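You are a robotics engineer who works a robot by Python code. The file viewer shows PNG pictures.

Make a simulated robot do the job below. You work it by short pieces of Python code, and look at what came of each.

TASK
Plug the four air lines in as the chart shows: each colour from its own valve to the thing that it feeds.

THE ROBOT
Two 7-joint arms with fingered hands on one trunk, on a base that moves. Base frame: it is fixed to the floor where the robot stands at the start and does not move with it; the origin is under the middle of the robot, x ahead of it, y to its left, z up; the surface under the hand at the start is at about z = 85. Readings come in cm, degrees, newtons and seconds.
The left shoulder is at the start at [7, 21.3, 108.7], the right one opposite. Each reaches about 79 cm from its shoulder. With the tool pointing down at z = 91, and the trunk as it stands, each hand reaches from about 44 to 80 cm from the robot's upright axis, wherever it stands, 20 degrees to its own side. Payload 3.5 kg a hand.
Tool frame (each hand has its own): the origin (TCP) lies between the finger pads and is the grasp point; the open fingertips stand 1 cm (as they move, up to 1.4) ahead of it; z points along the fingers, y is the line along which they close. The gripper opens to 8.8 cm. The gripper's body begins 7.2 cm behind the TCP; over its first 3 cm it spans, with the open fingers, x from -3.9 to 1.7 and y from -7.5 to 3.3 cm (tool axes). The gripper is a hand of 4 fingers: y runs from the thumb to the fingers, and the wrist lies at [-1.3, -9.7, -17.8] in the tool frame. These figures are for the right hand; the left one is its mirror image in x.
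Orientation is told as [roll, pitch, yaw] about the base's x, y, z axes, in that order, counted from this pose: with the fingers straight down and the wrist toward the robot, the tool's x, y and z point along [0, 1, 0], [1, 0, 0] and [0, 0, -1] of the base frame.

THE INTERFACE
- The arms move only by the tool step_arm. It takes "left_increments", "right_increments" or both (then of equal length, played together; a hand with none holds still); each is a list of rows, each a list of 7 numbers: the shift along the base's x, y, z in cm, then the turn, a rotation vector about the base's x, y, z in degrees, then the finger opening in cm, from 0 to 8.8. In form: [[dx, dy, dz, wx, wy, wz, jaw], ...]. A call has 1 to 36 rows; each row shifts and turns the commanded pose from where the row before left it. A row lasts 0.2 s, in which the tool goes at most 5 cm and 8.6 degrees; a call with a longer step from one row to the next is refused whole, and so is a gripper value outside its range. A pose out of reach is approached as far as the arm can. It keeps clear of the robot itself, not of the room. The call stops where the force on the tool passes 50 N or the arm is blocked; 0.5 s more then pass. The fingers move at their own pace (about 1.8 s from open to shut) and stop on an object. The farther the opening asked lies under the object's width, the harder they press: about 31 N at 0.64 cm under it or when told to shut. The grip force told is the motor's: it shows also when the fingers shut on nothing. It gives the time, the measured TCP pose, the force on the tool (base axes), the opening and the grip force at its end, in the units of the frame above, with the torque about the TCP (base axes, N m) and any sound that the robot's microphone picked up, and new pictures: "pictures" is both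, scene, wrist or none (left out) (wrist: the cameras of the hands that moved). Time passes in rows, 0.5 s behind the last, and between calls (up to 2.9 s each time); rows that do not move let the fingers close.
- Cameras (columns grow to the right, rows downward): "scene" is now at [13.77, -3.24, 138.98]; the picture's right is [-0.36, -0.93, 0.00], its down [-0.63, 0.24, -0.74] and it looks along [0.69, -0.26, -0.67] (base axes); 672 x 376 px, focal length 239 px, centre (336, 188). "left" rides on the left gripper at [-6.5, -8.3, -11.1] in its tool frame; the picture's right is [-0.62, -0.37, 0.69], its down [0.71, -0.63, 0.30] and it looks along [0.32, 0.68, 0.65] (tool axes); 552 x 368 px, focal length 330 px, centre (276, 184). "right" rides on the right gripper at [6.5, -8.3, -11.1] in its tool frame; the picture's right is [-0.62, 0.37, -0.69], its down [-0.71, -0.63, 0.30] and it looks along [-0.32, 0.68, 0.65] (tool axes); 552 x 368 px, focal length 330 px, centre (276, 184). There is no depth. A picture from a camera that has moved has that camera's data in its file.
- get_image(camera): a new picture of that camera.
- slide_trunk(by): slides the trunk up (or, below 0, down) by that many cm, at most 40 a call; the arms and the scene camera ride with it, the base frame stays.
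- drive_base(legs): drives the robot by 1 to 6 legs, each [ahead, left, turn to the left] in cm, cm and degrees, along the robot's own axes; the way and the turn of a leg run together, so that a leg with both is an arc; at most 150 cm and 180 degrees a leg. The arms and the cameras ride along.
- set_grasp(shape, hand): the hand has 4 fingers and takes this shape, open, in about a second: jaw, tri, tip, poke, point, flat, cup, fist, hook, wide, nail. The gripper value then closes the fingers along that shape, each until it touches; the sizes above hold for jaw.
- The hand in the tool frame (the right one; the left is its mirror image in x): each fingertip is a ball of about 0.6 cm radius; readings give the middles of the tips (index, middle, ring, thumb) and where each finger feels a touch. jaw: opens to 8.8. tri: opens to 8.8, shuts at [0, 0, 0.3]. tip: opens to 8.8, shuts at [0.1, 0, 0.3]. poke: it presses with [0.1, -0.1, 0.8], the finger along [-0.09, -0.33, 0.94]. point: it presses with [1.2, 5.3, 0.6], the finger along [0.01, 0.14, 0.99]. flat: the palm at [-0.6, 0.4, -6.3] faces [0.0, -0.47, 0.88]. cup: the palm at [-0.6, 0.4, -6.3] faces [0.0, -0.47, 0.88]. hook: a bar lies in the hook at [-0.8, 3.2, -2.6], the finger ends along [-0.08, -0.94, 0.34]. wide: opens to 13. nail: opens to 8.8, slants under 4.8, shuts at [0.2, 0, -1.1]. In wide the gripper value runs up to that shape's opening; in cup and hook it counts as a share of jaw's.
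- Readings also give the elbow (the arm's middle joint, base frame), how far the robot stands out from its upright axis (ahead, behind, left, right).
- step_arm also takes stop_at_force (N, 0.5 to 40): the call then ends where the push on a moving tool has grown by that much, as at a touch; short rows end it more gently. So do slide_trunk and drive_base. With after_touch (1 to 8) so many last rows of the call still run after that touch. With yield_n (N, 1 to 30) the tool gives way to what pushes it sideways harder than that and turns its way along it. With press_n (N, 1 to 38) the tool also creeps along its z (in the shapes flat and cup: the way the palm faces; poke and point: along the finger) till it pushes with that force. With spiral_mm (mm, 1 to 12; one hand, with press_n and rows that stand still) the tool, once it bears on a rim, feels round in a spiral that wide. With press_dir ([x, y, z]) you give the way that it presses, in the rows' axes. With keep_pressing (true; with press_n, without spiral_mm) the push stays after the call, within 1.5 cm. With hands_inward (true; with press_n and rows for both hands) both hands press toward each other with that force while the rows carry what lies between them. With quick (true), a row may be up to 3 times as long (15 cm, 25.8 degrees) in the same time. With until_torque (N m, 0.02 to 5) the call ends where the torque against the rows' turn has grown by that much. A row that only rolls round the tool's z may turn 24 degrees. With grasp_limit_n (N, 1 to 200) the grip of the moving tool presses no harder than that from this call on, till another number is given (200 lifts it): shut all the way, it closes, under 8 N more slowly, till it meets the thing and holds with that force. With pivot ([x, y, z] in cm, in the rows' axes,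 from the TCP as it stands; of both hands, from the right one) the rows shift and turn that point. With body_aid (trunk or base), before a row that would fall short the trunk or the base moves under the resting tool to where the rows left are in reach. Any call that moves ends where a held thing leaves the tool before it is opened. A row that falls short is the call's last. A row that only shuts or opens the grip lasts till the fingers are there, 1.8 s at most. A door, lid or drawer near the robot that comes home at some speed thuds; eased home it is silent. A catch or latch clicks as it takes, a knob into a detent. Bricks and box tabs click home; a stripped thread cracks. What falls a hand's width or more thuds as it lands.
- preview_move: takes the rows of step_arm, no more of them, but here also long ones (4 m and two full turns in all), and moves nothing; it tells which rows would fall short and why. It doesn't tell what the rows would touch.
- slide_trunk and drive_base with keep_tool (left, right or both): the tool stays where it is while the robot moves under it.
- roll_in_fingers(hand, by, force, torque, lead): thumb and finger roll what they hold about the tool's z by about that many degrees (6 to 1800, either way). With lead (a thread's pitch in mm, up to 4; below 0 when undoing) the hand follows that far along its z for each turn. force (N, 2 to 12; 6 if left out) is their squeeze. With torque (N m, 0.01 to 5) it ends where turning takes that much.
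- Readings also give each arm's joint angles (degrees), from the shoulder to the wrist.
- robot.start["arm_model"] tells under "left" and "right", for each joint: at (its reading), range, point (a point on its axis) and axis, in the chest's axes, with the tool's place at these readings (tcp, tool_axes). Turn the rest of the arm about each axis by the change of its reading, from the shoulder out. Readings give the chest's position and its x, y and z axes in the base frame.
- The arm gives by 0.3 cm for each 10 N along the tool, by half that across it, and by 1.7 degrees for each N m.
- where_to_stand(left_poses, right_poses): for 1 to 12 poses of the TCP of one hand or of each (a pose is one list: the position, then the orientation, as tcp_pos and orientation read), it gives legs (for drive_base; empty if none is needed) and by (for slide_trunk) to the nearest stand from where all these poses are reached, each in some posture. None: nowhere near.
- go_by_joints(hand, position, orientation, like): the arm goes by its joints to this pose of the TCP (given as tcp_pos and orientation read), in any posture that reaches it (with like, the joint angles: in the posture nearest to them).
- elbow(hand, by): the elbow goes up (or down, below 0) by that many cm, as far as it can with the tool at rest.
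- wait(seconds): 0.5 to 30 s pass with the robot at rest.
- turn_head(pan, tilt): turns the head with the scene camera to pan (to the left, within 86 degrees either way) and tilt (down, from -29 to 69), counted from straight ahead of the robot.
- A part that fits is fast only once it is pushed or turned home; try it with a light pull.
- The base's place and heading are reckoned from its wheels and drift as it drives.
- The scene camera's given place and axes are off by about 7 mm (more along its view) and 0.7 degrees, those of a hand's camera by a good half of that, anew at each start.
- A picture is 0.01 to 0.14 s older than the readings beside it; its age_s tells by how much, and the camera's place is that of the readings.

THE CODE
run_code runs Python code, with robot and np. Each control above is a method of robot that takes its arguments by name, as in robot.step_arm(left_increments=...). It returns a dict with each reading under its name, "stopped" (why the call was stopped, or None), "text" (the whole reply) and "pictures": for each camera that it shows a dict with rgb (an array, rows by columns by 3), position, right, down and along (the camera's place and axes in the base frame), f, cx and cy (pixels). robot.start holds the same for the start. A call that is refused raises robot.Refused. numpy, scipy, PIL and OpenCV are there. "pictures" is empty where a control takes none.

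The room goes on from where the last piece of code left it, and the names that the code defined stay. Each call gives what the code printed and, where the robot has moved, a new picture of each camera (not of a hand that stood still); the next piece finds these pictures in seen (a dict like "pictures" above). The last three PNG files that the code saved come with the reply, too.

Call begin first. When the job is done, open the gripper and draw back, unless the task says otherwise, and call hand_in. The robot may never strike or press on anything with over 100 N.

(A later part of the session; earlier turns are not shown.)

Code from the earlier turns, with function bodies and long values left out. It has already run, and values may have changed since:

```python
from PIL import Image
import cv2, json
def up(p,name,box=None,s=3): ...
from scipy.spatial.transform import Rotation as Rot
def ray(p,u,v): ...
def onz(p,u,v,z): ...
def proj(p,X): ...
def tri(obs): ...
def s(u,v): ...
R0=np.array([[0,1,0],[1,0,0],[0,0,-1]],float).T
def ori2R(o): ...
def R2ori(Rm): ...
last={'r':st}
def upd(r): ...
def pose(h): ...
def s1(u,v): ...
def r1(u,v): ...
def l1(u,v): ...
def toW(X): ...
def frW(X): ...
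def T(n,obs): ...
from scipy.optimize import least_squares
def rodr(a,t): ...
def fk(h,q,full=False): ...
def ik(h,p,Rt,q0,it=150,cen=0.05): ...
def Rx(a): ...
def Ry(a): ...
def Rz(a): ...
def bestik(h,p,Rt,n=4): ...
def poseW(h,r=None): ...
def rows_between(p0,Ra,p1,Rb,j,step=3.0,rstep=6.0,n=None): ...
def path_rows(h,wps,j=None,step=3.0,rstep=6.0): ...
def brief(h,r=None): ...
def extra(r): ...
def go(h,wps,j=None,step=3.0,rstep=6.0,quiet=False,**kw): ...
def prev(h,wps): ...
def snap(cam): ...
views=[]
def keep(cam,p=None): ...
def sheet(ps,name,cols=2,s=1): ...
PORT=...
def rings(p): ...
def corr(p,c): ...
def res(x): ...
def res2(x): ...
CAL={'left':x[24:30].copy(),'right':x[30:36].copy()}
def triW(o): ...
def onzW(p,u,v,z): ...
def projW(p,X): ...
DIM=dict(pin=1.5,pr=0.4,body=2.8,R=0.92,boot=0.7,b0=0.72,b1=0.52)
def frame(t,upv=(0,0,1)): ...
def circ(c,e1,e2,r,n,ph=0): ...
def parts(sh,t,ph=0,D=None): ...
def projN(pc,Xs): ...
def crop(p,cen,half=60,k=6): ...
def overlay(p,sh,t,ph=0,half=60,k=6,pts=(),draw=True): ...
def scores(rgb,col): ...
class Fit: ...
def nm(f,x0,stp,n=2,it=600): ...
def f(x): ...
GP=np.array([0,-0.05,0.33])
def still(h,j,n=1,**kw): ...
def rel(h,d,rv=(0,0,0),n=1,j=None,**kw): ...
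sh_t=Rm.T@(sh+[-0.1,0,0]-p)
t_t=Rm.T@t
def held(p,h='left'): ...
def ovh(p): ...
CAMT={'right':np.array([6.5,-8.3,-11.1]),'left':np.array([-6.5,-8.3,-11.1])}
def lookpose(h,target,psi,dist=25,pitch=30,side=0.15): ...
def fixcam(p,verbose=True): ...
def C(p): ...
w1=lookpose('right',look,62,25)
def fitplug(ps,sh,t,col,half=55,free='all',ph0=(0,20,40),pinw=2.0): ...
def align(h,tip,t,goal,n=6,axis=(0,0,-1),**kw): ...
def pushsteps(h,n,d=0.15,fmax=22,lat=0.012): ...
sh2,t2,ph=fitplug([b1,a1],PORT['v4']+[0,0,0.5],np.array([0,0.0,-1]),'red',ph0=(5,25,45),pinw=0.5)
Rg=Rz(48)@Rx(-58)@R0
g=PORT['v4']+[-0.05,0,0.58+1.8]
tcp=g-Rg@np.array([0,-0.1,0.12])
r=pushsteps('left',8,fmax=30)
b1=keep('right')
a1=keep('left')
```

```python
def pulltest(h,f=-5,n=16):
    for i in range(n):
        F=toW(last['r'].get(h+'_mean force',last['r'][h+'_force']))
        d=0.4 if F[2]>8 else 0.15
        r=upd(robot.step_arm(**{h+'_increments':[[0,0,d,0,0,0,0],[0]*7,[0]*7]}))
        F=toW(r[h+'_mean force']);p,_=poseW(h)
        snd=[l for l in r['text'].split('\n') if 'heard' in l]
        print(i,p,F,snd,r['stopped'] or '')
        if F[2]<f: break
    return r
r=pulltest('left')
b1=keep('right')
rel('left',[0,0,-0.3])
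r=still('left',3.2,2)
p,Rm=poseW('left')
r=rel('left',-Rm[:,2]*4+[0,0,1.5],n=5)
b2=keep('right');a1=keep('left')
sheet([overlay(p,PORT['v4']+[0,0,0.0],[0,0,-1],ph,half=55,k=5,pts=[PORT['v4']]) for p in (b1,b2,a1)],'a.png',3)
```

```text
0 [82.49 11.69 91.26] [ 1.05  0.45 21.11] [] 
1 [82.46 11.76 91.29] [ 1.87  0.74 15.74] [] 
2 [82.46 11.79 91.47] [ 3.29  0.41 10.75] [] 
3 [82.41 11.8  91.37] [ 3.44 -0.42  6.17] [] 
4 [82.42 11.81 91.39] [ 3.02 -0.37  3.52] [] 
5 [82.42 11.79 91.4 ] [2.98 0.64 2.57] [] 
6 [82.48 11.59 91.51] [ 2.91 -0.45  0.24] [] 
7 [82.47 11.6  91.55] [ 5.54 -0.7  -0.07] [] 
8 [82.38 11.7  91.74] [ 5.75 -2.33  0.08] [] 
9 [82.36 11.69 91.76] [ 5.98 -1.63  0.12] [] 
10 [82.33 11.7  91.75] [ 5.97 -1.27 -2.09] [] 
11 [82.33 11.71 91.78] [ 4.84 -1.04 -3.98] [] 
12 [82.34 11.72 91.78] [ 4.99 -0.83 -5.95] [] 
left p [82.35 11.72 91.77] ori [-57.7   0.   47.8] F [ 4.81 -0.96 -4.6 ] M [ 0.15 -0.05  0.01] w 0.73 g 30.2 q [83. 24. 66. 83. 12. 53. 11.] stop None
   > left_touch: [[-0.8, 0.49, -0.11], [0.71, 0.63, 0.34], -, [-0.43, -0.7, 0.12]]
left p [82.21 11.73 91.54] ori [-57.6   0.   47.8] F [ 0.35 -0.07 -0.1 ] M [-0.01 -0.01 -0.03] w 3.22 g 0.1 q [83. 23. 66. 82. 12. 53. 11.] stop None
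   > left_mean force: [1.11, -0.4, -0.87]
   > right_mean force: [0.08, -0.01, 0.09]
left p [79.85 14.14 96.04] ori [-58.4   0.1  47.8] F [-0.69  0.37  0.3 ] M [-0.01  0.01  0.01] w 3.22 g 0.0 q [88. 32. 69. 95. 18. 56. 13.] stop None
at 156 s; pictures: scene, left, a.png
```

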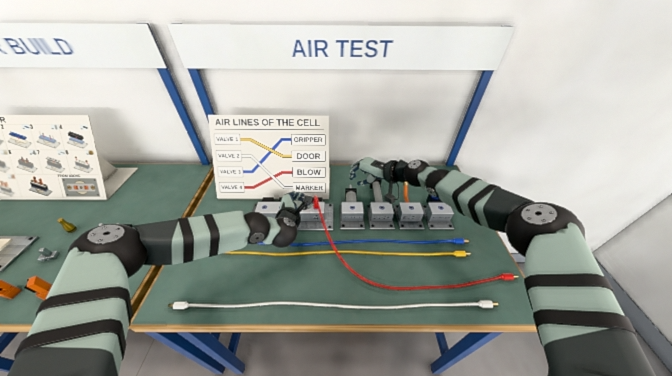

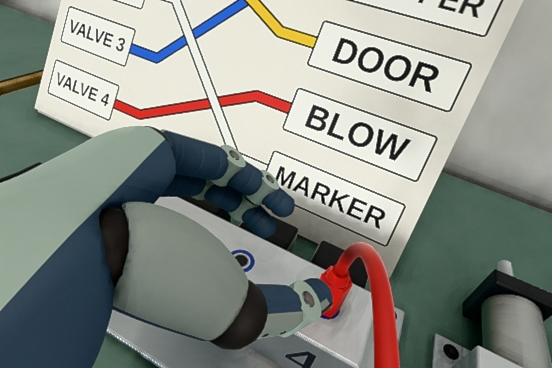

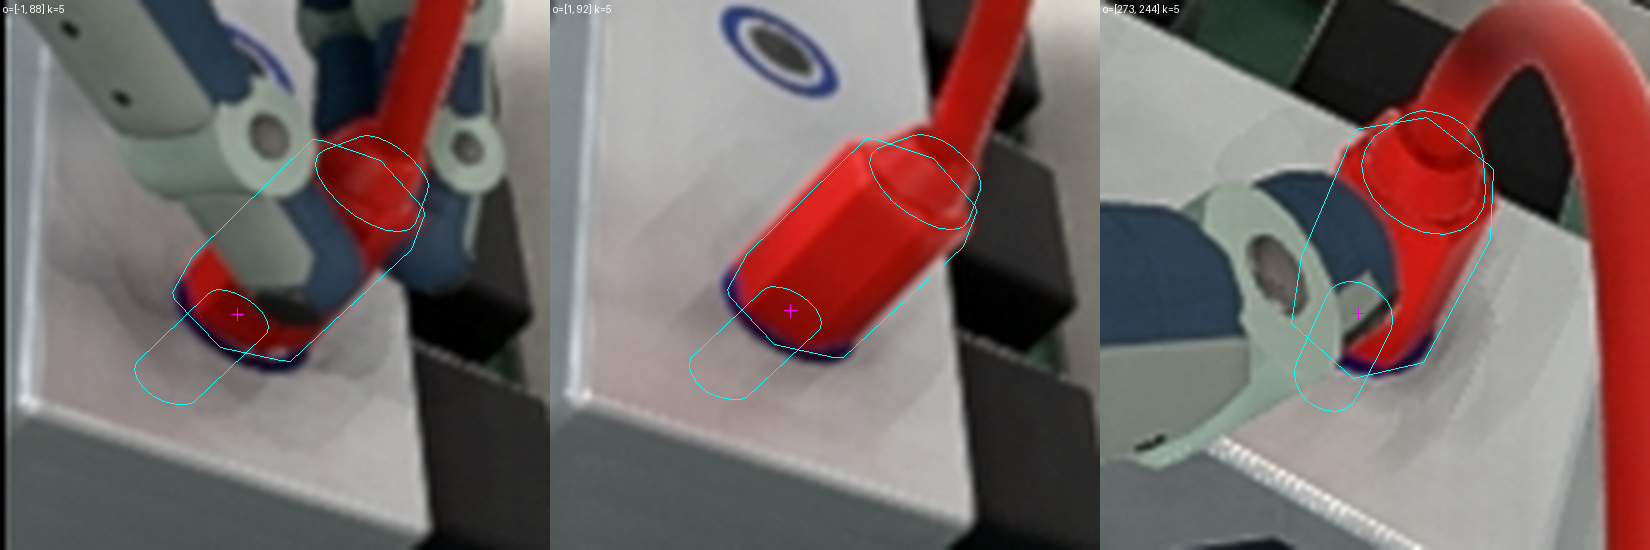

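```python
ZP=85.66
def fitflat(ps,sh,ang,col,half=60):
    t=np.array([np.cos(np.radians(ang)),np.sin(np.radians(ang)),0])
    Fs=[Fit(p,[sh[0],sh[1],ZP],t,col,half,k=3) for p in ps]
    def unpack(x): return np.array([x[0],x[1],ZP]),np.array([np.cos(np.radians(x[2])),np.sin(np.radians(x[2])),0]),0
    f=lambda x:-sum(F.score(*unpack(x)) for F in Fs)
    x=nm(f,[sh[0],sh[1],ang],[.4,.4,6],3,200)
    s_,t_,_=unpack(x);print('fit',s_,x[2]);return s_,t_,x[2]
go('right',[(w1[0]+[-6,-8,5],w1[1])],quiet=True)
go('left',[([74,26,102],Rz(30)@Rx(-45)@R0),([69,48,95],R0)],j=2.6)
a=keep('left')
A=10
go('left',[([71.2,45,91],Rx(A)@R0)])
b=keep('left')
sh,t,ang=fitflat([a,b],[70.9,46.4],90,'blue')
sheet([overlay(p,sh,t) for p in (a,b)],'a.png')
```

```text
left p [68.65 47.93 95.11] ori [ 0.1 -0.1 -0.3] F [0.55 0.76 0.4 ] M [-0.01  0.03  0.02] w 2.52 g 0.0 q [114.  70.  54.  91.  42.   5. -70.] stop None
left p [71.47 45.05 90.65] ori [9.9 0.  0.3] F [ 0.93 -0.16 -0.3 ] M [-0.    0.01  0.  ] w 2.52 g 0.0 q [107.  58.  51.  90.  38.  17. -65.] stop None
fit [71.25 46.24 85.66] 89.87002163489045
at 162 s; pictures: scene, right, left, a.png
```

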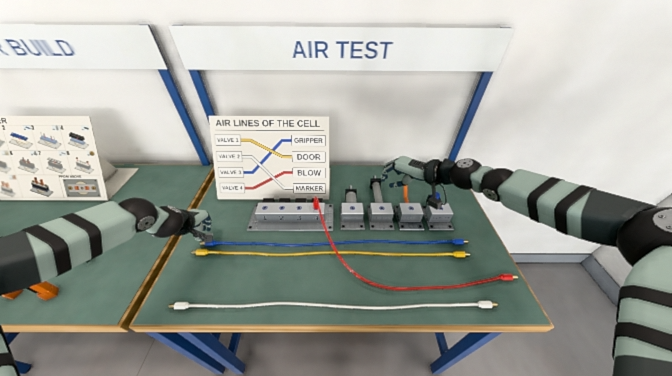

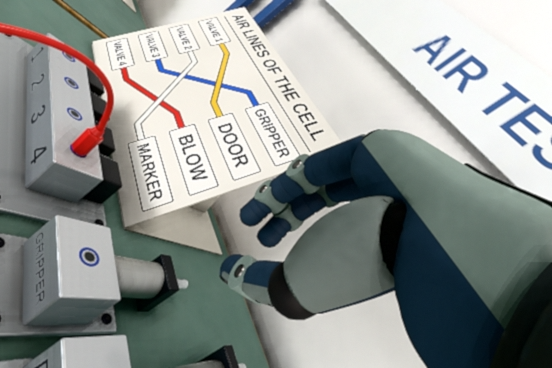

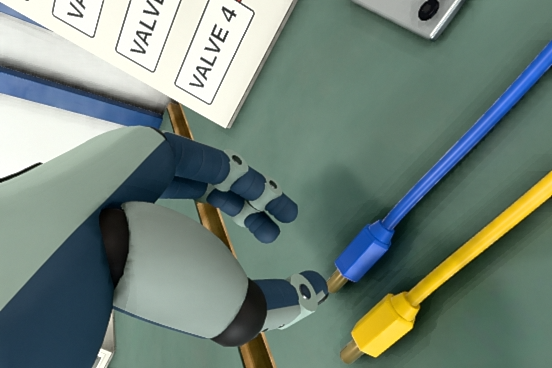

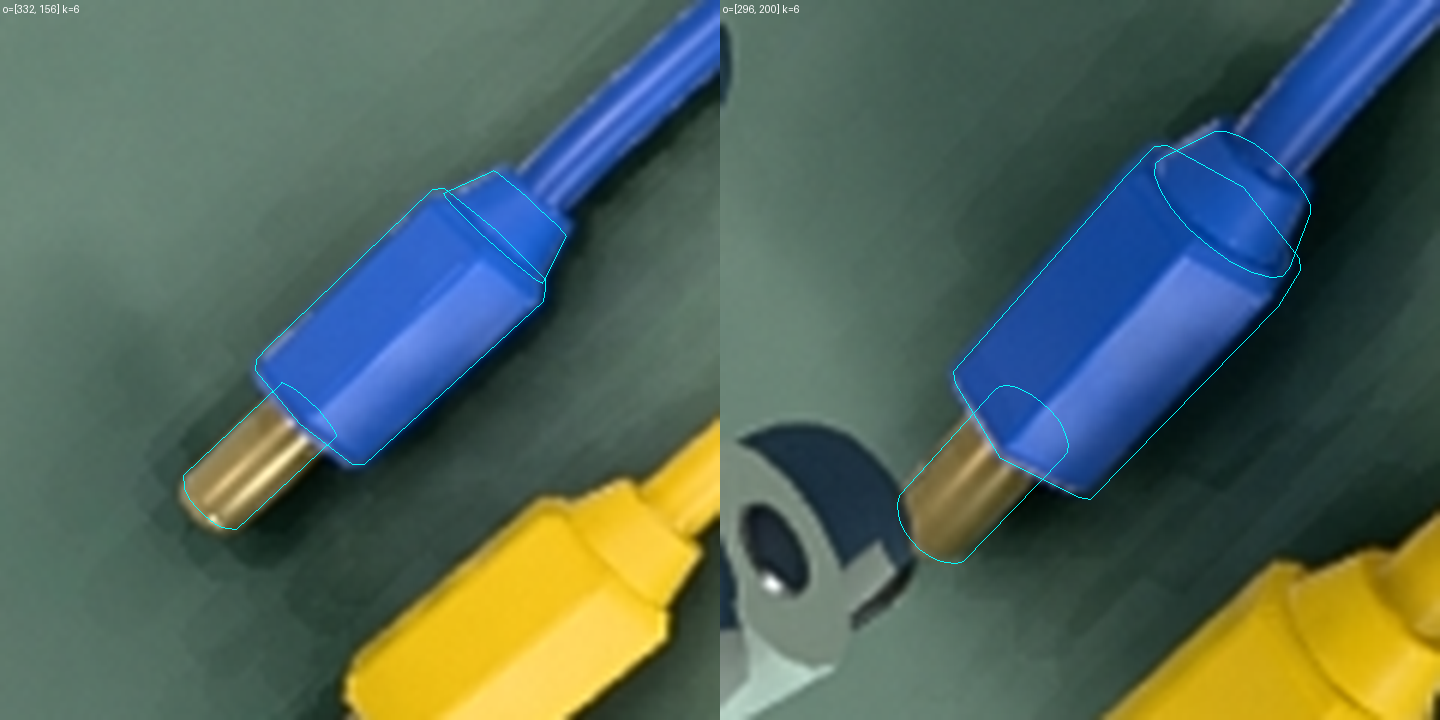

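```python
def pickpose(h,sh,ang,A,back=1.55):
    t=np.array([np.cos(np.radians(ang)),np.sin(np.radians(ang)),0])
    Rp=Rz(ang-90)@Rx(A)@R0 if h=='left' else Rz(ang+90)@Rx(-A)@R0
    return np.array(sh)-back*t-Rp@GP,Rp
def descend(h,tcp,Rp,j):
    go(h,[([tcp[0],tcp[1],87.8],Rp)],j=j,quiet=True)
    r=go(h,[([tcp[0],tcp[1],85.6],Rp)],step=0.2,stop_at_force=3)
    return r
tcp,Rp=pickpose('left',[71.2,46.22,ZP],90,A)
r=descend('left',tcp,Rp,2.6)
a=keep('left')
sheet([overlay(a,sh,t)],'a.png',1)
```

```text
left p [71.28 44.52 86.29] ori [ 9.9  0.1 -0.3] F [-0.08  0.19  0.2 ] M [-0.04 -0.01  0.01] w 2.43 g 0.2 q [101.  56.  49.  87.  30.  18. -66.] stop stopped in row 11 (left hand): the force on the tool changed by as much as was asked; the commanded pose now lies on the row's line, as far along as the tool got
   > left_touch: [[-1.05, 1.97, 1.04], -, -, -]
   > stopped in row 11 (left hand): the force on the tool changed by as much as was asked; the commanded pose now lies on the row's line, as far along as the tool got
at 166 s; pictures: scene, left, a.png
```

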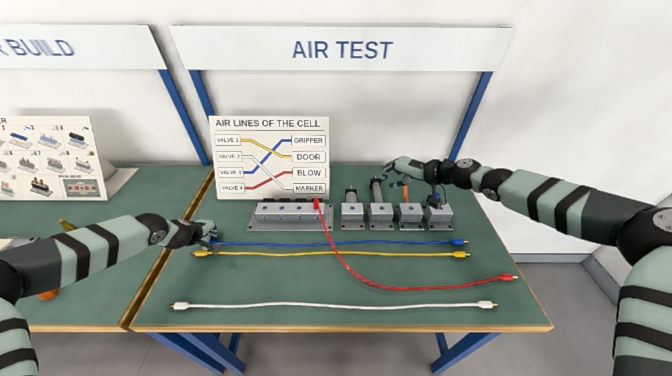

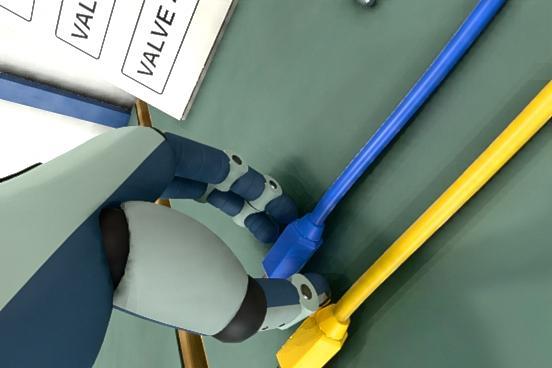

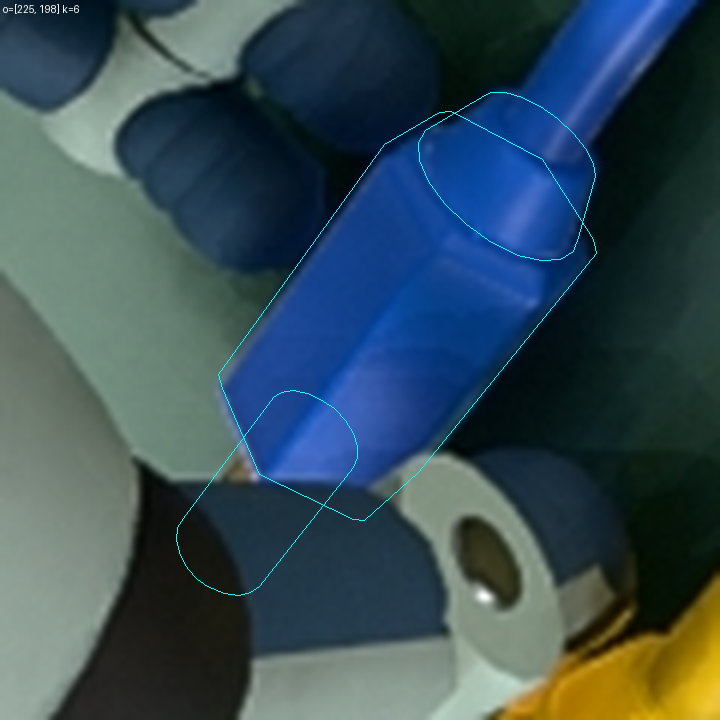

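```python
def grab(h,sh,t,dz=-0.15):
    global sh_t,t_t
    rel(h,[0,0,dz])
    r=still(h,0,2,grasp_limit_n=8);print(r[h+'_fingertips'])
    r=still(h,0,3,grasp_limit_n=30);print(r[h+'_fingertips'])
    p,Rm=poseW(h);sh_t=Rm.T@(np.array(sh)-p);t_t=Rm.T@t;sh_t[1]=-0.1;print(sh_t,t_t)
    a0=keep(h)
    r=rel(h,np.array([0,0,4])-0.5*t,n=6);print(r[h+'_fingertips'])
    a1=keep(h)
    r=still(h,0,10);print(r[h+'_fingertips'])
    a2=keep(h)
    sheet([np.array(Image.fromarray(ovh(a_)).resize((540,540))) for a_ in (a0,a1,a2)],'a.png',3)
grab('left',[71.2,46.22,85.75],t)
```

```text
left p [71.31 44.64 86.15] ori [ 9.9  0.  -0.2] F [ 0.93 -1.24  2.6 ] M [-0.07 -0.02 -0.07] w 2.72 g 0.0 q [100.  56.  49.  87.  30.  18. -66.] stop None
   > left_touch: [[-1.06, 1.79, 0.86], -, -, -]
left p [71.35 44.64 86.18] ori [10.2 -0.3 -0.2] F [ 0.52 -0.22  4.6 ] M [0.01 0.   0.02] w 1.45 g 8.5 q [101.  56.  49.  87.  30.  19. -66.] stop None
   > left_mean force: [0.89, -0.79, 3.75]
   > left_touch: [[-0.85, 0.97, 0.43], [0.76, 0.82, 0.45], -, [-0.02, -0.79, 0.45]]
   > right_mean force: [0.05, 0.2, -0.07]
[[-0.63, 1.33, 0.36], [0.84, 1.22, 0.28], [2.13, -0.58, -5.24], [-0.02, -1.19, 0.19]]
left p [71.14 44.6  86.24] ori [10.3 -0.2 -0.1] F [-1.75  0.59  6.8 ] M [0.04 0.01 0.09] w 0.78 g 30.4 q [101.  56.  49.  87.  30.  19. -66.] stop None
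   > left_mean force: [-0.13, 0.29, 5.21]
   > left_touch: [[-1.29, 0.57, 0.27], [0.46, 0.78, 0.46], -, [0.07, -0.76, 0.34]]
   > right_mean force: [-0.03, -0.24, 0.0]
[[-1.32, 0.83, 0.15], [0.44, 1.1, 0.2], [2.1, -0.29, -5.52], [0.13, -1.12, 0.18]]
[ 1.51 -0.1   0.77] [0.98 0.   0.18]
left p [71.25 44.35 88.25] ori [10.3  0.  -0.3] F [-0.35 -1.    0.8 ] M [-0.04  0.04  0.01] w 0.0 g 15.3 q [104.  57.  49.  89.  34.  19. -65.] stop stopped in row 5 (left hand): the held thing left the tool; the commanded pose is now the measured one
   > stopped in row 5 (left hand): the held thing left the tool; the commanded pose is now the measured one
[[-0.78, 0.83, 0.43], [0.8, -0.37, -0.03], [2.12, -0.53, -4.64], [-0.18, 0.61, -0.08]]
left p [71.26 44.34 88.27] ori [10.3  0.  -0.3] F [-0.09 -0.58  0.  ] M [0.02 0.01 0.  ] w 0.0 g 30.1 q [104.  57.  49.  89.  34.  19. -65.] stop None
   > left_mean force: [-0.02, 0.02, -0.1]
   > right_mean force: [0.04, 0.04, -0.01]
[[-0.63, -0.11, 0.06], [0.86, -0.84, -0.45], [2.09, -0.31, -5.49], [-0.08, 1.43, -0.55]]
at 173 s; pictures: scene, left, a.png
```

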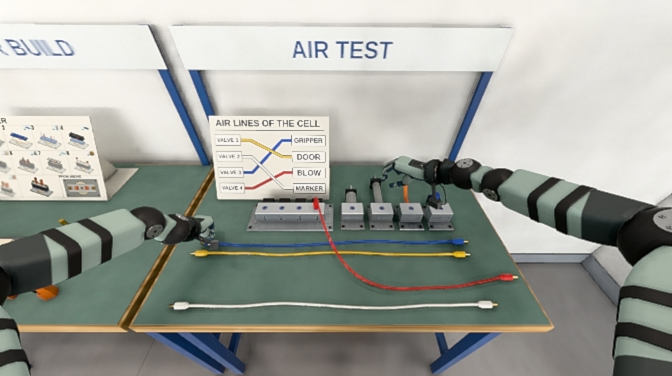

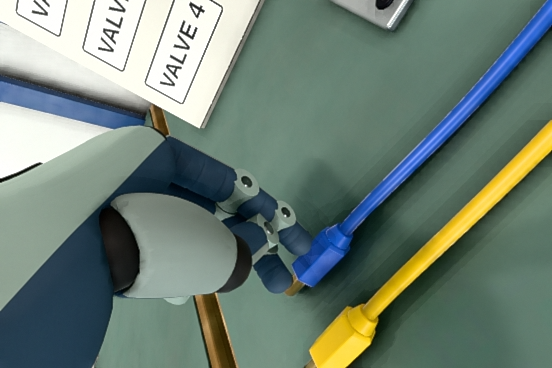

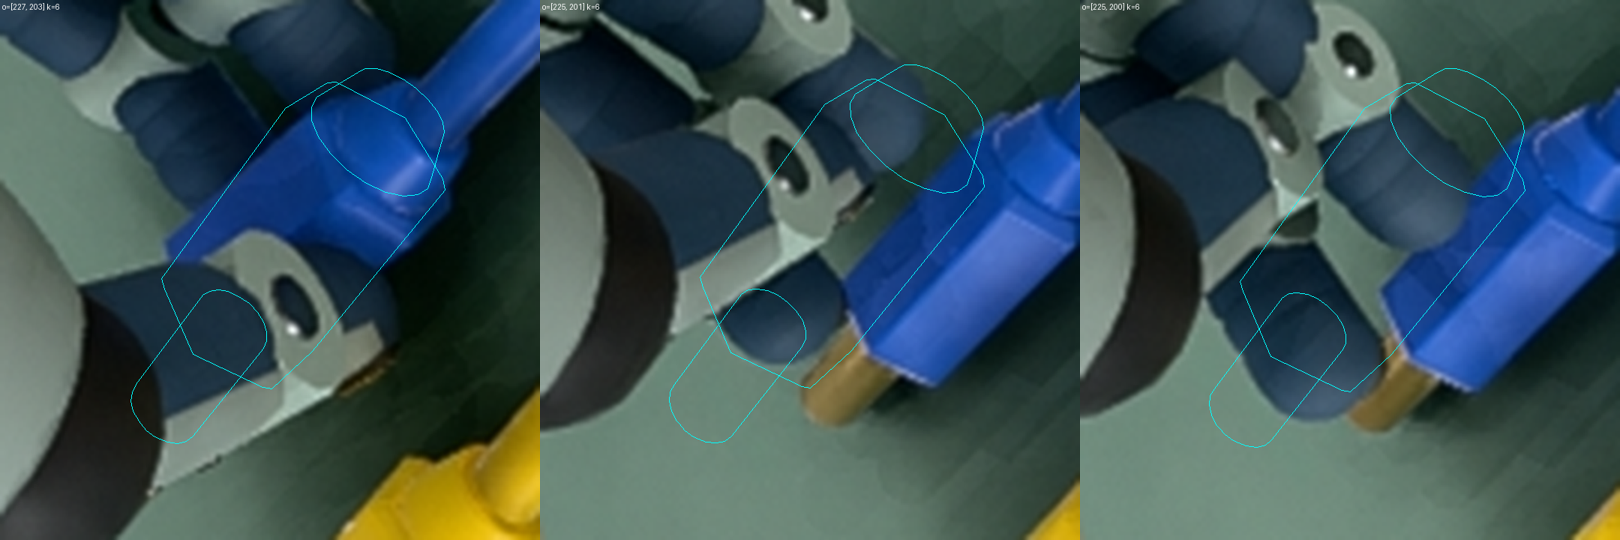

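```python
r=still('left',2.6,2)
A=8
go('left',[([71.0,45,91],Rx(A)@R0)])
b=keep('left')
go('left',[([69.5,48,94],R0)])
a=keep('left')
ZP=85.75
sh,t,ang=fitflat([a,b],[71.0,46.2],90,'blue')
sheet([overlay(p,sh,t) for p in (a,b)],'a.png')
```

```text
left p [71.26 44.34 88.27] ori [10.3  0.  -0.3] F [ 0.69 -0.37 -0.4 ] M [-0.03  0.01 -0.01] w 2.44 g 0.1 q [104.  57.  49.  89.  34.  19. -65.] stop None
   > left_mean force: [0.0, 0.01, 0.17]
   > right_mean force: [0.04, -0.12, 0.08]
left p [71.16 44.8  91.05] ori [8.1 0.  0. ] F [ 0.93  0.38 -0.8 ] M [ 0.02 -0.01  0.  ] w 2.44 g 0.0 q [109.  59.  50.  90.  37.  15. -65.] stop None
left p [69.31 47.97 93.87] ori [-0.4  0.   0.1] F [ 0.28  0.11 -0.5 ] M [-0.01 -0.02  0.  ] w 2.44 g 0.1 q [114.  68.  50.  89.  38.   4. -69.] stop None
fit [71.28 46.17 85.75] 85.4799874673729
at 176 s; pictures: scene, left, a.png
```

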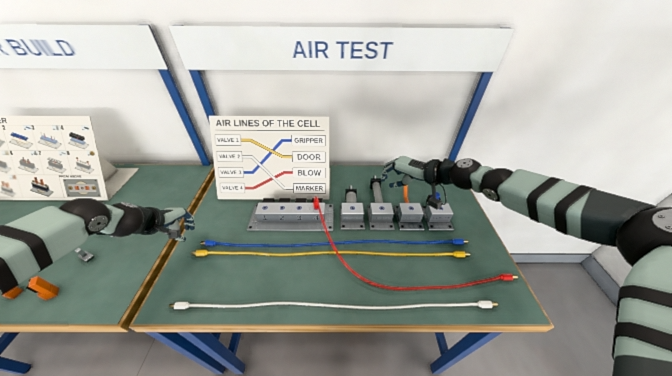

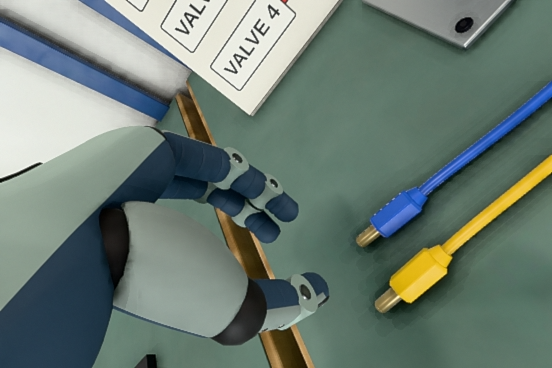

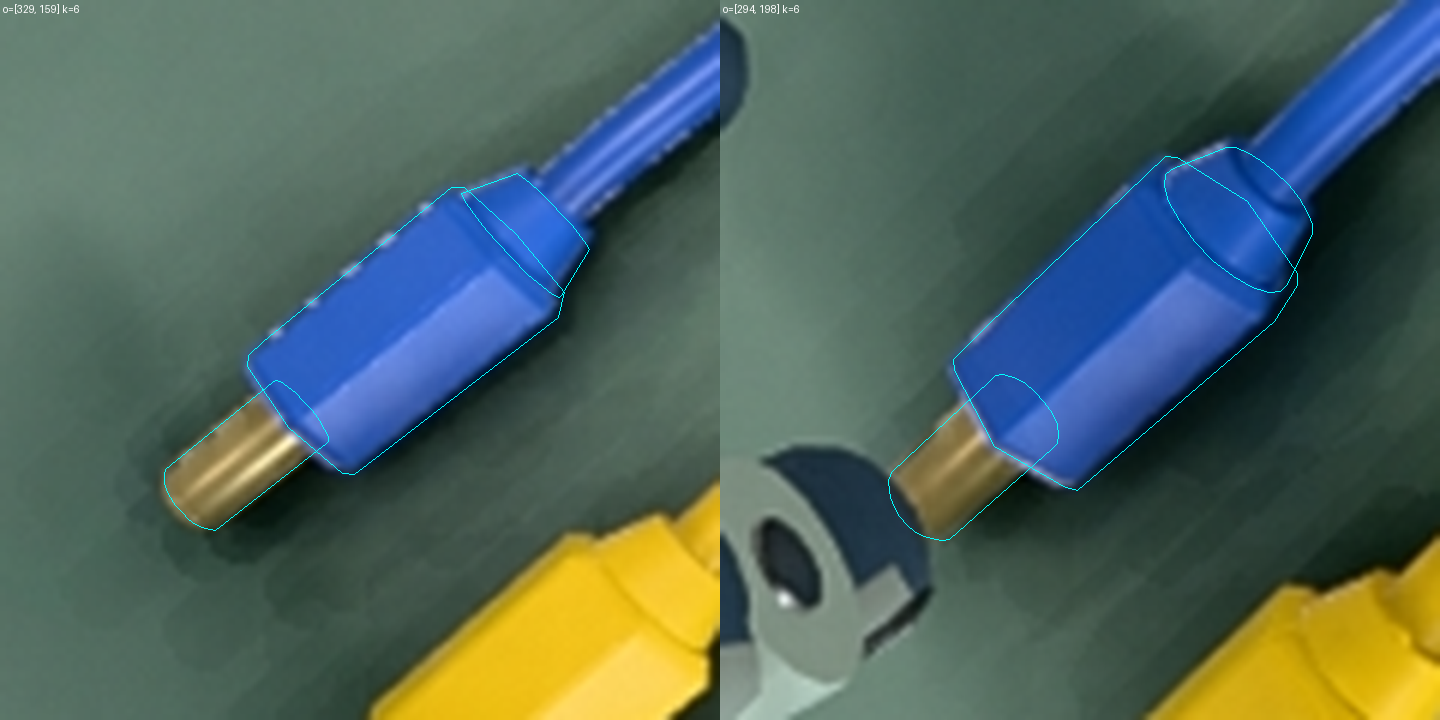

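```python
def grab(h,sh,t,dz=-0.1,lim=7):
    global sh_t,t_t
    rel(h,[0,0,dz])
    r=still(h,0,4,grasp_limit_n=lim);print(r[h+'_fingertips'])
    p,Rm=poseW(h);sh_t=Rm.T@(np.array(sh)-p);t_t=Rm.T@t;sh_t[1]=-0.1;print(sh_t,t_t)
    a0=keep(h)
    r=rel(h,np.array([0,0,3])-0.3*t,n=6);print(r[h+'_fingertips'])
    a1=keep(h)
    r=upd(robot.wait(seconds=6));brief(h);extra(r);print(r[h+'_fingertips'])
    a2=keep(h)
    sheet([np.array(Image.fromarray(ovh(a_)).resize((540,540))) for a_ in (a0,a1,a2)],'a.png',3)
tcp,Rp=pickpose('left',sh,ang,A,back=1.3)
go('left',[(tcp+[0,0,4],Rp)],quiet=True)
r=descend('left',tcp,Rp,2.6)
grab('left',sh,t)
```

```text
left p [71.32 44.99 86.04] ori [ 7.9 -0.1 -4.5] F [ 0.44  0.5  -0.3 ] M [0.04 0.02 0.  ] w 2.61 g 0.0 q [103.  58.  47.  86.  26.  13. -70.] stop stopped in row 11 (left hand): the force on the tool changed by as much as was asked; the commanded pose now lies on the row's line, as far along as the tool got
   > stopped in row 11 (left hand): the force on the tool changed by as much as was asked; the commanded pose now lies on the row's line, as far along as the tool got
left p [71.23 44.92 86.15] ori [ 7.9 -0.1 -4.5] F [0.32 1.86 2.  ] M [ 0.   -0.03  0.01] w 2.56 g 0.1 q [103.  58.  47.  86.  26.  13. -70.] stop None
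   > left_touch: [[-1.12, 1.84, 1.06], -, -, -]
left p [71.39 44.85 86.15] ori [ 7.9 -0.1 -4.6] F [0.35 1.   2.4 ] M [ 0.01  0.   -0.01] w 1.2 g 7.2 q [103.  58.  47.  86.  26.  13. -70.] stop None
   > left_mean force: [0.82, 0.28, 2.79]
   > left_touch: [[-0.7, 0.83, 0.31], [0.73, 0.77, 0.47], -, [0.0, -0.91, 0.43]]
   > right_mean force: [-0.16, 0.24, 0.0]
[[-0.82, 1.21, 0.34], [0.78, 1.12, 0.38], [2.12, -0.63, -5.11], [-0.03, -1.33, 0.24]]
[ 1.24 -0.1   0.58] [ 0.99 -0.    0.14]
left p [71.26 44.51 88.94] ori [ 7.9  0.  -4.6] F [-0.61 -0.36 -0.5 ] M [-0.01 -0.    0.01] w 1.15 g 7.4 q [108.  59.  47.  89.  31.  12. -69.] stop None
   > left_touch: [[-0.78, 0.73, 0.27], [0.59, 0.61, 0.39], -, [0.01, -0.86, 0.5]]
[[-0.82, 1.21, 0.34], [0.78, 1.12, 0.38], [2.14, -0.36, -5.53], [0.02, -1.38, 0.32]]
left p [71.26 44.56 88.96] ori [ 7.9  0.  -4.6] F [-0.76  0.55 -0.4 ] M [ 0.04 -0.02  0.  ] w 1.05 g 7.0 q [108.  59.  47.  89.  31.  12. -69.] stop None
   > left_mean force: [0.02, -0.41, -0.32]
   > left_touch: [[-0.83, 0.78, 0.33], [0.65, 0.84, 0.62], -, [-0.13, -0.94, 0.55]]
   > right_mean force: [-0.1, -0.02, 0.02]
[[-0.82, 1.21, 0.34], [0.75, 1.09, 0.31], [2.09, -0.3, -5.5], [0.02, -1.38, 0.32]]
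at 190 s; pictures: scene, left, a.png
```

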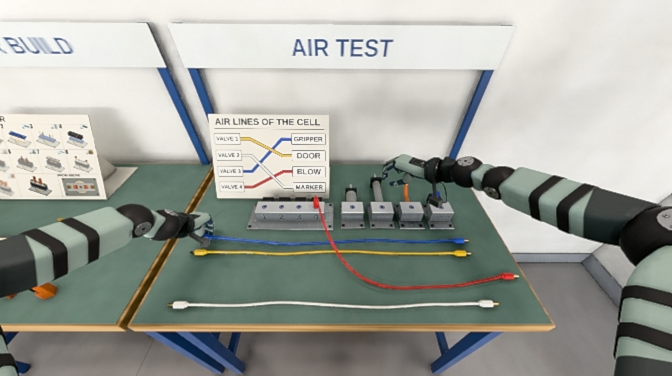

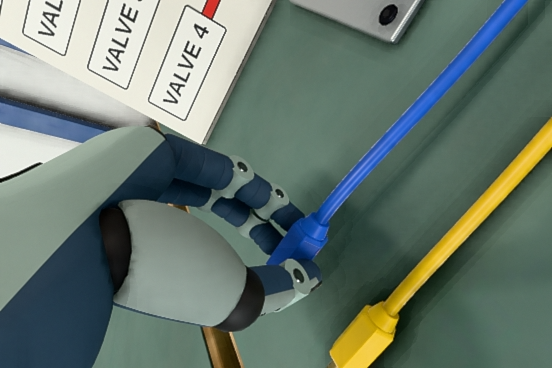

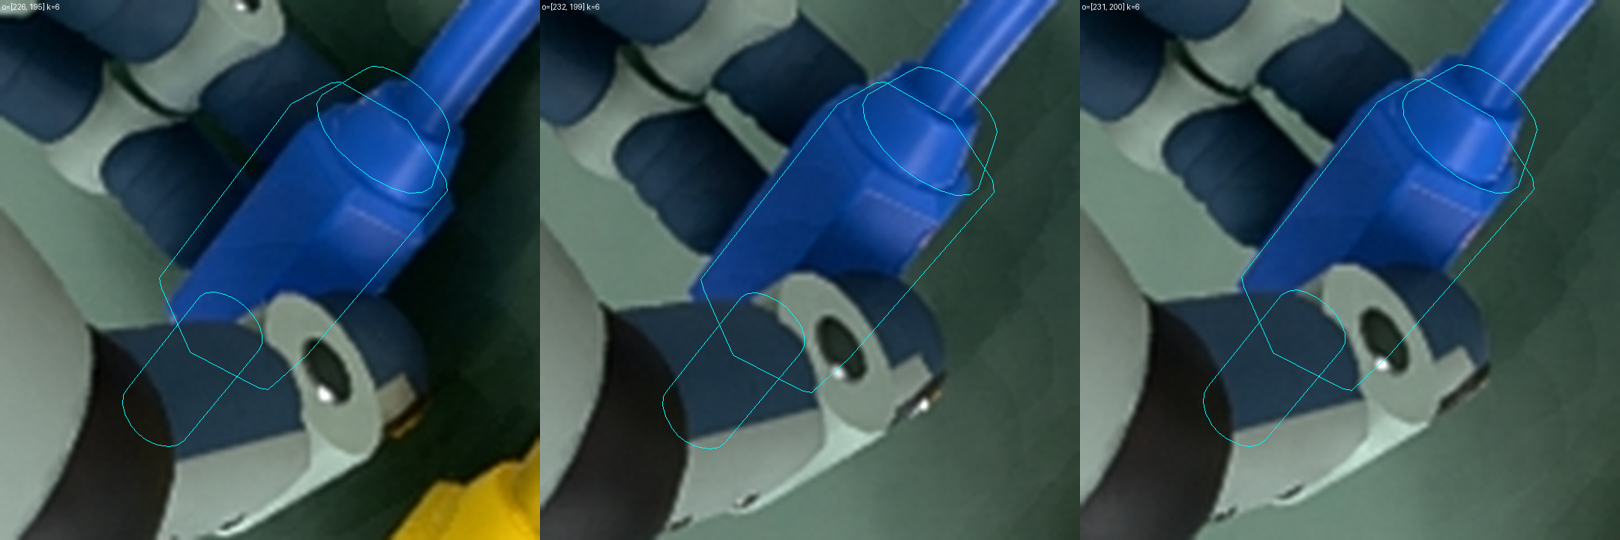

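```python
def scores(rgb,col):
    f=rgb.astype(np.float32);r_,g_,b_=f[...,0],f[...,1],f[...,2];s_=r_+g_+b_+30
    if col=='red': m=np.clip(((r_-g_)/s_-0.17)/0.08,-1,1)
    elif col=='blue': m=np.minimum(np.clip((b_-g_-42)/12,-1,1),np.clip((b_-r_-62)/12,-1,1))
    elif col=='yellow': m=np.minimum(np.clip(((r_-b_)/s_-0.25)/0.05,-1,1),np.clip((r_-125)/20,-1,1))
    else: m=np.clip((np.minimum(np.minimum(r_,g_),b_)-150)/25,-1,1)
    br=np.clip(((r_-b_)/s_-0.045)/0.025,-1,1)
    if col!='white': br=np.minimum(br,np.clip((0.17-(r_-g_)/s_)/0.08,-1,1))
    return m,br
def lookpose(h,target,psi,dist=25,pitch=30,side=0.1,roll=0):
    sg=1 if h=='right' else -1
    los=np.array([side*sg,0.55,0.88]);los/=np.linalg.norm(los)
    Rm=Rz(psi-sg*np.degrees(np.arctan2(side,0.9)))@Ry(-pitch)@R0
    Rm=Rot.from_rotvec(Rm@los*(-sg*roll),degrees=True).as_matrix()@Rm
    cam=np.array(target)-Rm@los*dist
    return cam-Rm@CAMT[h],Rm
def inspose(h,port,yaw,up_,tilt=0):
    # orientation that turns the held plug's axis down (leaning by tilt so the hand is raised)
    a_=np.degrees(np.arctan2(t_t[2],abs(t_t[0])))+tilt
    Ri=Rz(yaw)@Rx(a_-90)@R0 if h=='left' else Rz(-yaw)@Rx(90-a_)@R0
    return PORT[port]+[0,0,up_]-Ri@(sh_t+1.6*t_t),Ri
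look=PORT['v3']+[0,0,3]
w1=lookpose('right',look,72,26,pitch=32,roll=25);w2=lookpose('right',look,32,27,pitch=26,roll=25)
print(w1[0],w2[0])
prev('right',[w1,w2])
tgt,Ri=inspose('left','v3',58,2.0,7);print(tgt)
prev('left',[([71,41,96],None),([73,29,101],Rz(25)@Rx(-35)@R0),(tgt+[-1.5,1.5,2],Ri),(tgt,Ri)])
```

```text
[ 85.63   6.01 102.32] [ 77.68   6.51 103.74]
every row is in reach
right fingertips at the last pose, as now bent (base frame): [[75.5, -22.0, 103.8], [75.8, -23.4, 104.3], [72.1, -24.4, 108.1], [73.3, -23.8, 103.0]]
[82.29 17.57 95.  ]
every row is in reach
left fingertips at the last pose, as now bent (base frame): [[84.2, -14.5, 95.7], [83.8, -14.1, 94.3], [79.1, -10.1, 94.4], [82.0, -15.7, 95.0]]
at 190 s; pictures: scene
```

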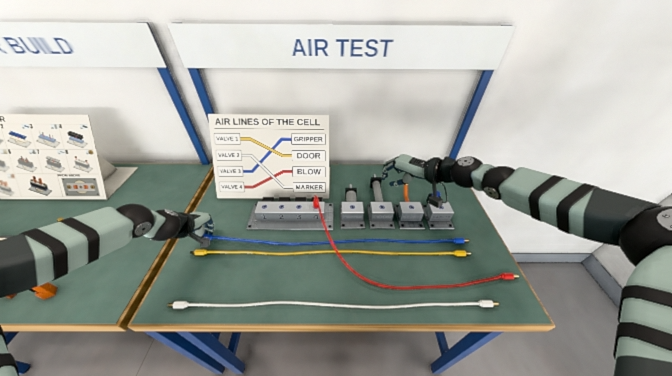

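```python
r=go('left',[([71,41,96],None),([73,29,101],Rz(25)@Rx(-35)@R0),(tgt+[-1.5,1.5,2],Ri),(tgt,Ri)],step=1.5,rstep=4)
def twolooks(o,wa,wb):
    go(o,[wa],quiet=True);x1=fixcam(keep(o))
    go(o,[wb],quiet=True);x2=fixcam(keep(o))
    return x1,x2
b2,b1=twolooks('right',w2,w1);a1=keep('left')
sh,t=held(a1);print(sh+1.6*t-PORT['v3'],t)
sh2,t2,ph=fitplug([b1,b2,a1],sh,t,'blue',ph0=(5,35));print(sh2-PORT['v3'],t2,ph,sh2+1.6*t2-PORT['v3'])
sheet([overlay(p,sh2,t2,ph,half=55,k=5,pts=[PORT['v3']]) for p in (b1,b2,a1)],'a.png',3)
```

```text
left p [82.35 17.7  94.82] ori [-74.8   0.3  58.5] F [-0.48  0.13 -0.2 ] M [-0.    0.03  0.  ] w 1.17 g 7.2 q [ 80.  29.  59.  86. -23.  63.   0.] stop None
   > left_touch: [[-0.67, 0.89, 0.43], [0.7, 0.71, 0.51], -, [0.02, -0.96, 0.36]]
right []
right []
[0.09 0.26 1.85] [-0.11  0.06 -0.99]
[0.55 0.2  3.37] [-0.01  0.03 -1.  ] 50.55684051172906 [0.53 0.25 1.77]
at 201 s; pictures: scene, right, left, a.png
```

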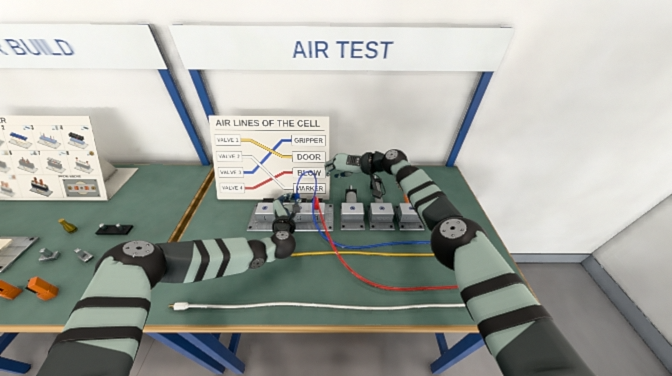

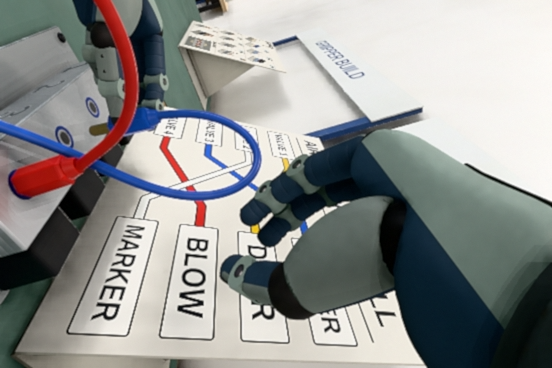

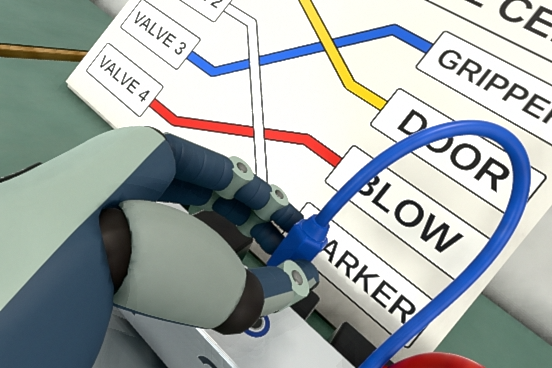

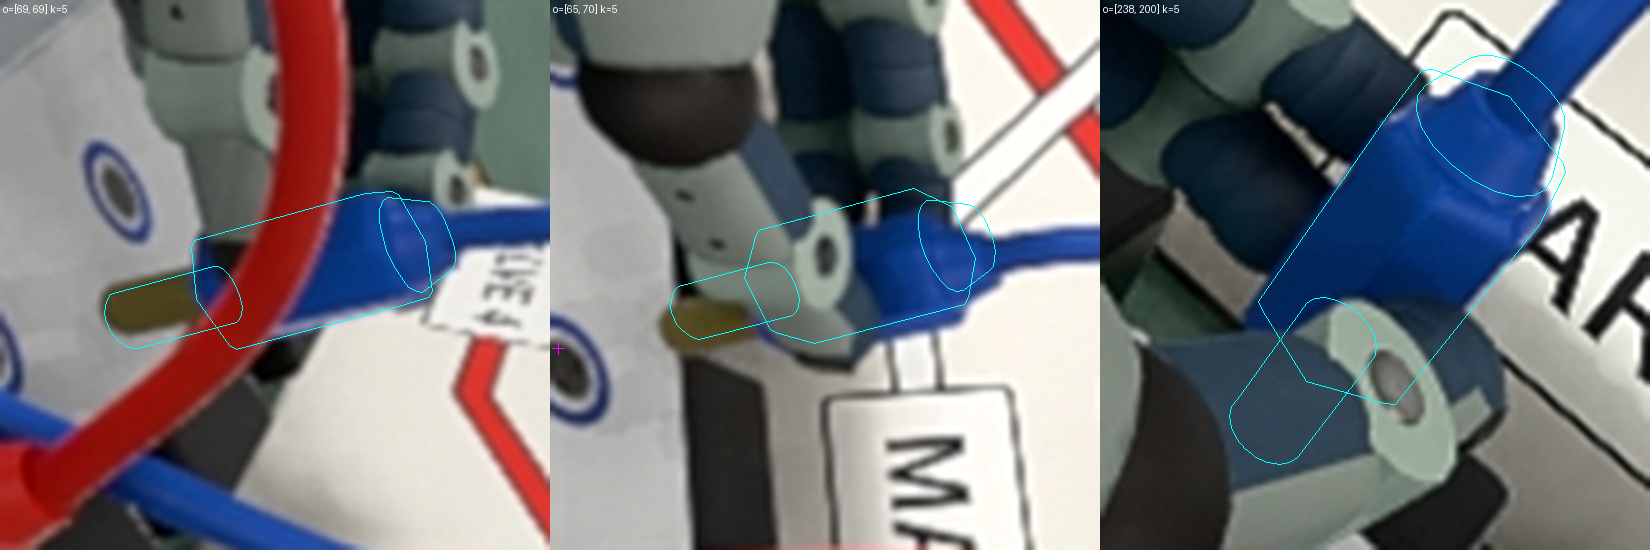

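```python
# ring sizes from a clear view
p=views[14];pc=corr(p,CAL['right']);g_=np.asarray(p['rgb']).astype(np.float32)
prof=[]
for rr in np.arange(0.05,1.3,0.05):
    uv=projN(pc,circ(PORT['v4'],np.array([1,0,0]),np.array([0,1,0]),rr,40))-0.5
    prof.append((round(rr,2),np.round(cv2.remap(g_,uv[:,0:1].astype(np.float32),uv[:,1:2].astype(np.float32),cv2.INTER_LINEAR).mean((0,1))).tolist()))
print(prof)
def ringfind(p,pc,n,rad=10):
    g=np.asarray(p['rgb']).astype(np.float32)[...,0]
    pts=[];val=[]
    for rr,v in [(0.1,0),(0.25,0),(0.38,0),(0.58,0.8),(0.64,0.8),(0.8,0.1),(0.86,0.1),(1.05,1),(1.15,1)]:
        pts.append(circ(PORT[n],np.array([1,0,0]),np.array([0,1,0]),rr,24));val+=[v]*24
    uv=projN(pc,np.vstack(pts))-0.5;val=np.array(val);val=(val-val.mean())/val.std()
    def sc(d):
        s_=cv2.remap(g,(uv[:,0:1]+d[0]).astype(np.float32),(uv[:,1:2]+d[1]).astype(np.float32),cv2.INTER_LINEAR)[:,0]
        return float(((s_-s_.mean())/(s_.std()+3)*val).mean())
    best=max(((sc((a,b)),a,b) for a in range(-rad,rad+1) for b in range(-rad,rad+1)))
    best=max(((sc((best[1]+a,best[2]+b)),best[1]+a,best[2]+b) for a in np.arange(-1,1.01,.2) for b in np.arange(-1,1.01,.2)))
    c=projN(pc,[PORT[n]])[0]
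    return best[0],c+best[1:],np.array(best[1:])
def fixcam(p,verbose=True,thr=0.72):
    pc=corr(p,CAL[p['cam']]);o=[];p.pop('fix',None)
    for n in PORT:
        if (frW(PORT[n])-pc['position'])@pc['along']<3: continue
        u,v=projN(pc,[PORT[n]])[0]
        if not(8<u<544 and 8<v<360): continue
        s_,c,d=ringfind(p,pc,n)
        if s_>thr: o.append((n,c[0],c[1],d,s_))
    if verbose: print(p['cam'],[(n,np.round(d,1).tolist(),round(s_,2)) for n,u,v,d,s_ in o])
    if not o: return p
    def rs(c):
        q=corr(pc,c);return np.r_[np.concatenate([(proj(q,frW(PORT[n]))-[u,v])/0.4 for n,u,v,d,s_ in o]),c/[.12,.12,.12,.2,.2,.2]]
    p['fix']=least_squares(rs,np.zeros(6)).x
    return p
for p in (b1,b2,a1): fixcam(p)
sh2,t2,ph=fitplug([b1,b2,a1],sh2+[0,-0.2,0],t2,'blue',ph0=(5,35));print(sh2-PORT['v3'],t2,ph,sh2+1.6*t2-PORT['v3'])
sheet([overlay(p,sh2,t2,ph,half=55,k=5,pts=[PORT['v3']]) for p in (b1,b2,a1)],'a.png',3)
```

```text
[(np.float64(0.05), [36.0, 36.0, 34.0]), (np.float64(0.1), [36.0, 36.0, 34.0]), (np.float64(0.15), [36.0, 36.0, 34.0]), (np.float64(0.2), [36.0, 36.0, 33.0]), (np.float64(0.25), [40.0, 40.0, 38.0]), (np.float64(0.3), [51.0, 51.0, 50.0]), (np.float64(0.35), [71.0, 70.0, 71.0]), (np.float64(0.4), [96.0, 96.0, 98.0]), (np.float64(0.45), [123.0, 123.0, 129.0]), (np.float64(0.5), [141.0, 141.0, 154.0]), (np.float64(0.55), [145.0, 147.0, 166.0]), (np.float64(0.6), [137.0, 140.0, 166.0]), (np.float64(0.65), [115.0, 119.0, 152.0]), (np.float64(0.7), [94.0, 100.0, 137.0]), (np.float64(0.75), [87.0, 93.0, 131.0]), (np.float64(0.8), [95.0, 100.0, 135.0]), (np.float64(0.85), [117.0, 121.0, 151.0]), (np.float64(0.9), [144.0, 147.0, 169.0]), (np.float64(0.95), [165.0, 167.0, 182.0]), (np.float64(1.0), [179.0, 180.0, 189.0]), (np.float64(1.05), [185.0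, 185.0, 189.0]), (np.float64(1.1), [186.0, 186.0, 187.0]), (np.float64(1.15), [186.0, 186.0, 185.0]), (np.float64(1.2), [185.0, 185.0, 184.0]), (np.float64(1.25), [185.0, 185.0, 183.0])]
right [('v2', [0.4, 2.0], 0.76)]
right [('v3', [1.4, 4.2], 0.83)]
left []
[0.37 0.23 3.4 ] [-0.01  0.06 -1.  ] -9.692418467750027 [0.35 0.33 1.8 ]
at 201 s; pictures: a.png
```

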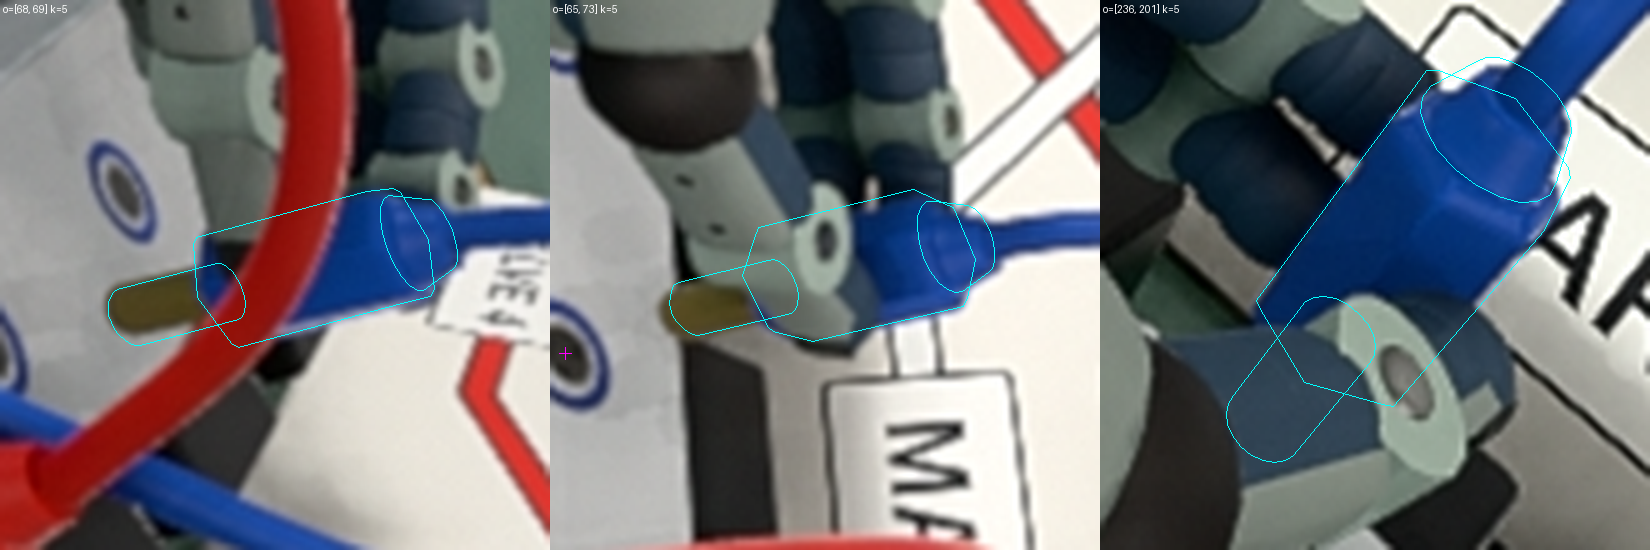

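```python
def ringfind(p,pc,n,rad=9):
    g=np.asarray(p['rgb']).astype(np.float32)[...,0]
    pts=[];val=[]
    for rr,v in [(0.1,0),(0.2,0),(0.28,0.05),(0.5,0.75),(0.56,0.78),(0.72,0.3),(0.78,0.3),(1.0,1),(1.1,1)]:
        pts.append(circ(PORT[n],np.array([1,0,0]),np.array([0,1,0]),rr,24));val+=[v]*24
    uv=projN(pc,np.vstack(pts))-0.5;val=np.array(val);val=(val-val.mean())/val.std()
    def sc(d):
        s_=cv2.remap(g,(uv[:,0:1]+d[0]).astype(np.float32),(uv[:,1:2]+d[1]).astype(np.float32),cv2.INTER_LINEAR)[:,0]
        return float(((s_-s_.mean())/(s_.std()+3)*val).mean())
    best=max(((sc((a,b)),a,b) for a in range(-rad,rad+1) for b in range(-rad,rad+1)))
    best=max(((sc((best[1]+a,best[2]+b)),best[1]+a,best[2]+b) for a in np.arange(-1,1.01,.2) for b in np.arange(-1,1.01,.2)))
    c=projN(pc,[PORT[n]])[0]
    return best[0],c+best[1:],np.array(best[1:])
DIM.update(pr=0.39)
for p in (b1,b2,a1): fixcam(p)
sh2,t2,ph=fitplug([b1,b2],sh2,t2,'blue',ph0=(50,));print(sh2-PORT['v3'],t2,ph,sh2+1.6*t2-PORT['v3'])
tip=sh2+1.6*t2
r=rel('left',PORT['v3']+[0,0,0.55]-tip,n=4)
b1,b2=twolooks('right',w1,w2);a1=keep('left')
sh2,t2,ph=fitplug([b1,b2],PORT['v3']+[0,0,0.55]-1.6*t2,t2,'blue',ph0=(50,));print(sh2-PORT['v3'],t2,ph,sh2+1.6*t2-PORT['v3'])
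sheet([overlay(p,sh2,t2,ph,half=55,k=5,pts=[PORT['v3']]) for p in (b1,b2,a1)],'a.png',3)
```

```text
right [('v2', [0.4, 2.0], 0.87)]
right [('v3', [1.6, 4.4], 0.92)]
left []
[0.28 0.13 3.44] [-0.03  0.05 -1.  ] 46.98810166535559 [0.24 0.2  1.85]
left p [82.16 17.43 93.68] ori [-74.8   0.3  58.4] F [1.56 0.42 0.1 ] M [-0.02  0.    0.  ] w 1.16 g 6.8 q [ 79.  28.  58.  84. -24.  63.   1.] stop None
   > left_touch: [[-0.69, 0.75, 0.4], [0.58, 0.75, 0.53], -, [0.05, -0.86, 0.33]]
right []
right [('v3', [1.2, 2.4], 0.86)]
[ 0.23 -0.13  2.27] [-0.02  0.05 -1.  ] 48.45464131977125 [ 0.2  -0.05  0.67]
at 206 s; pictures: scene, right, left, a.png
```

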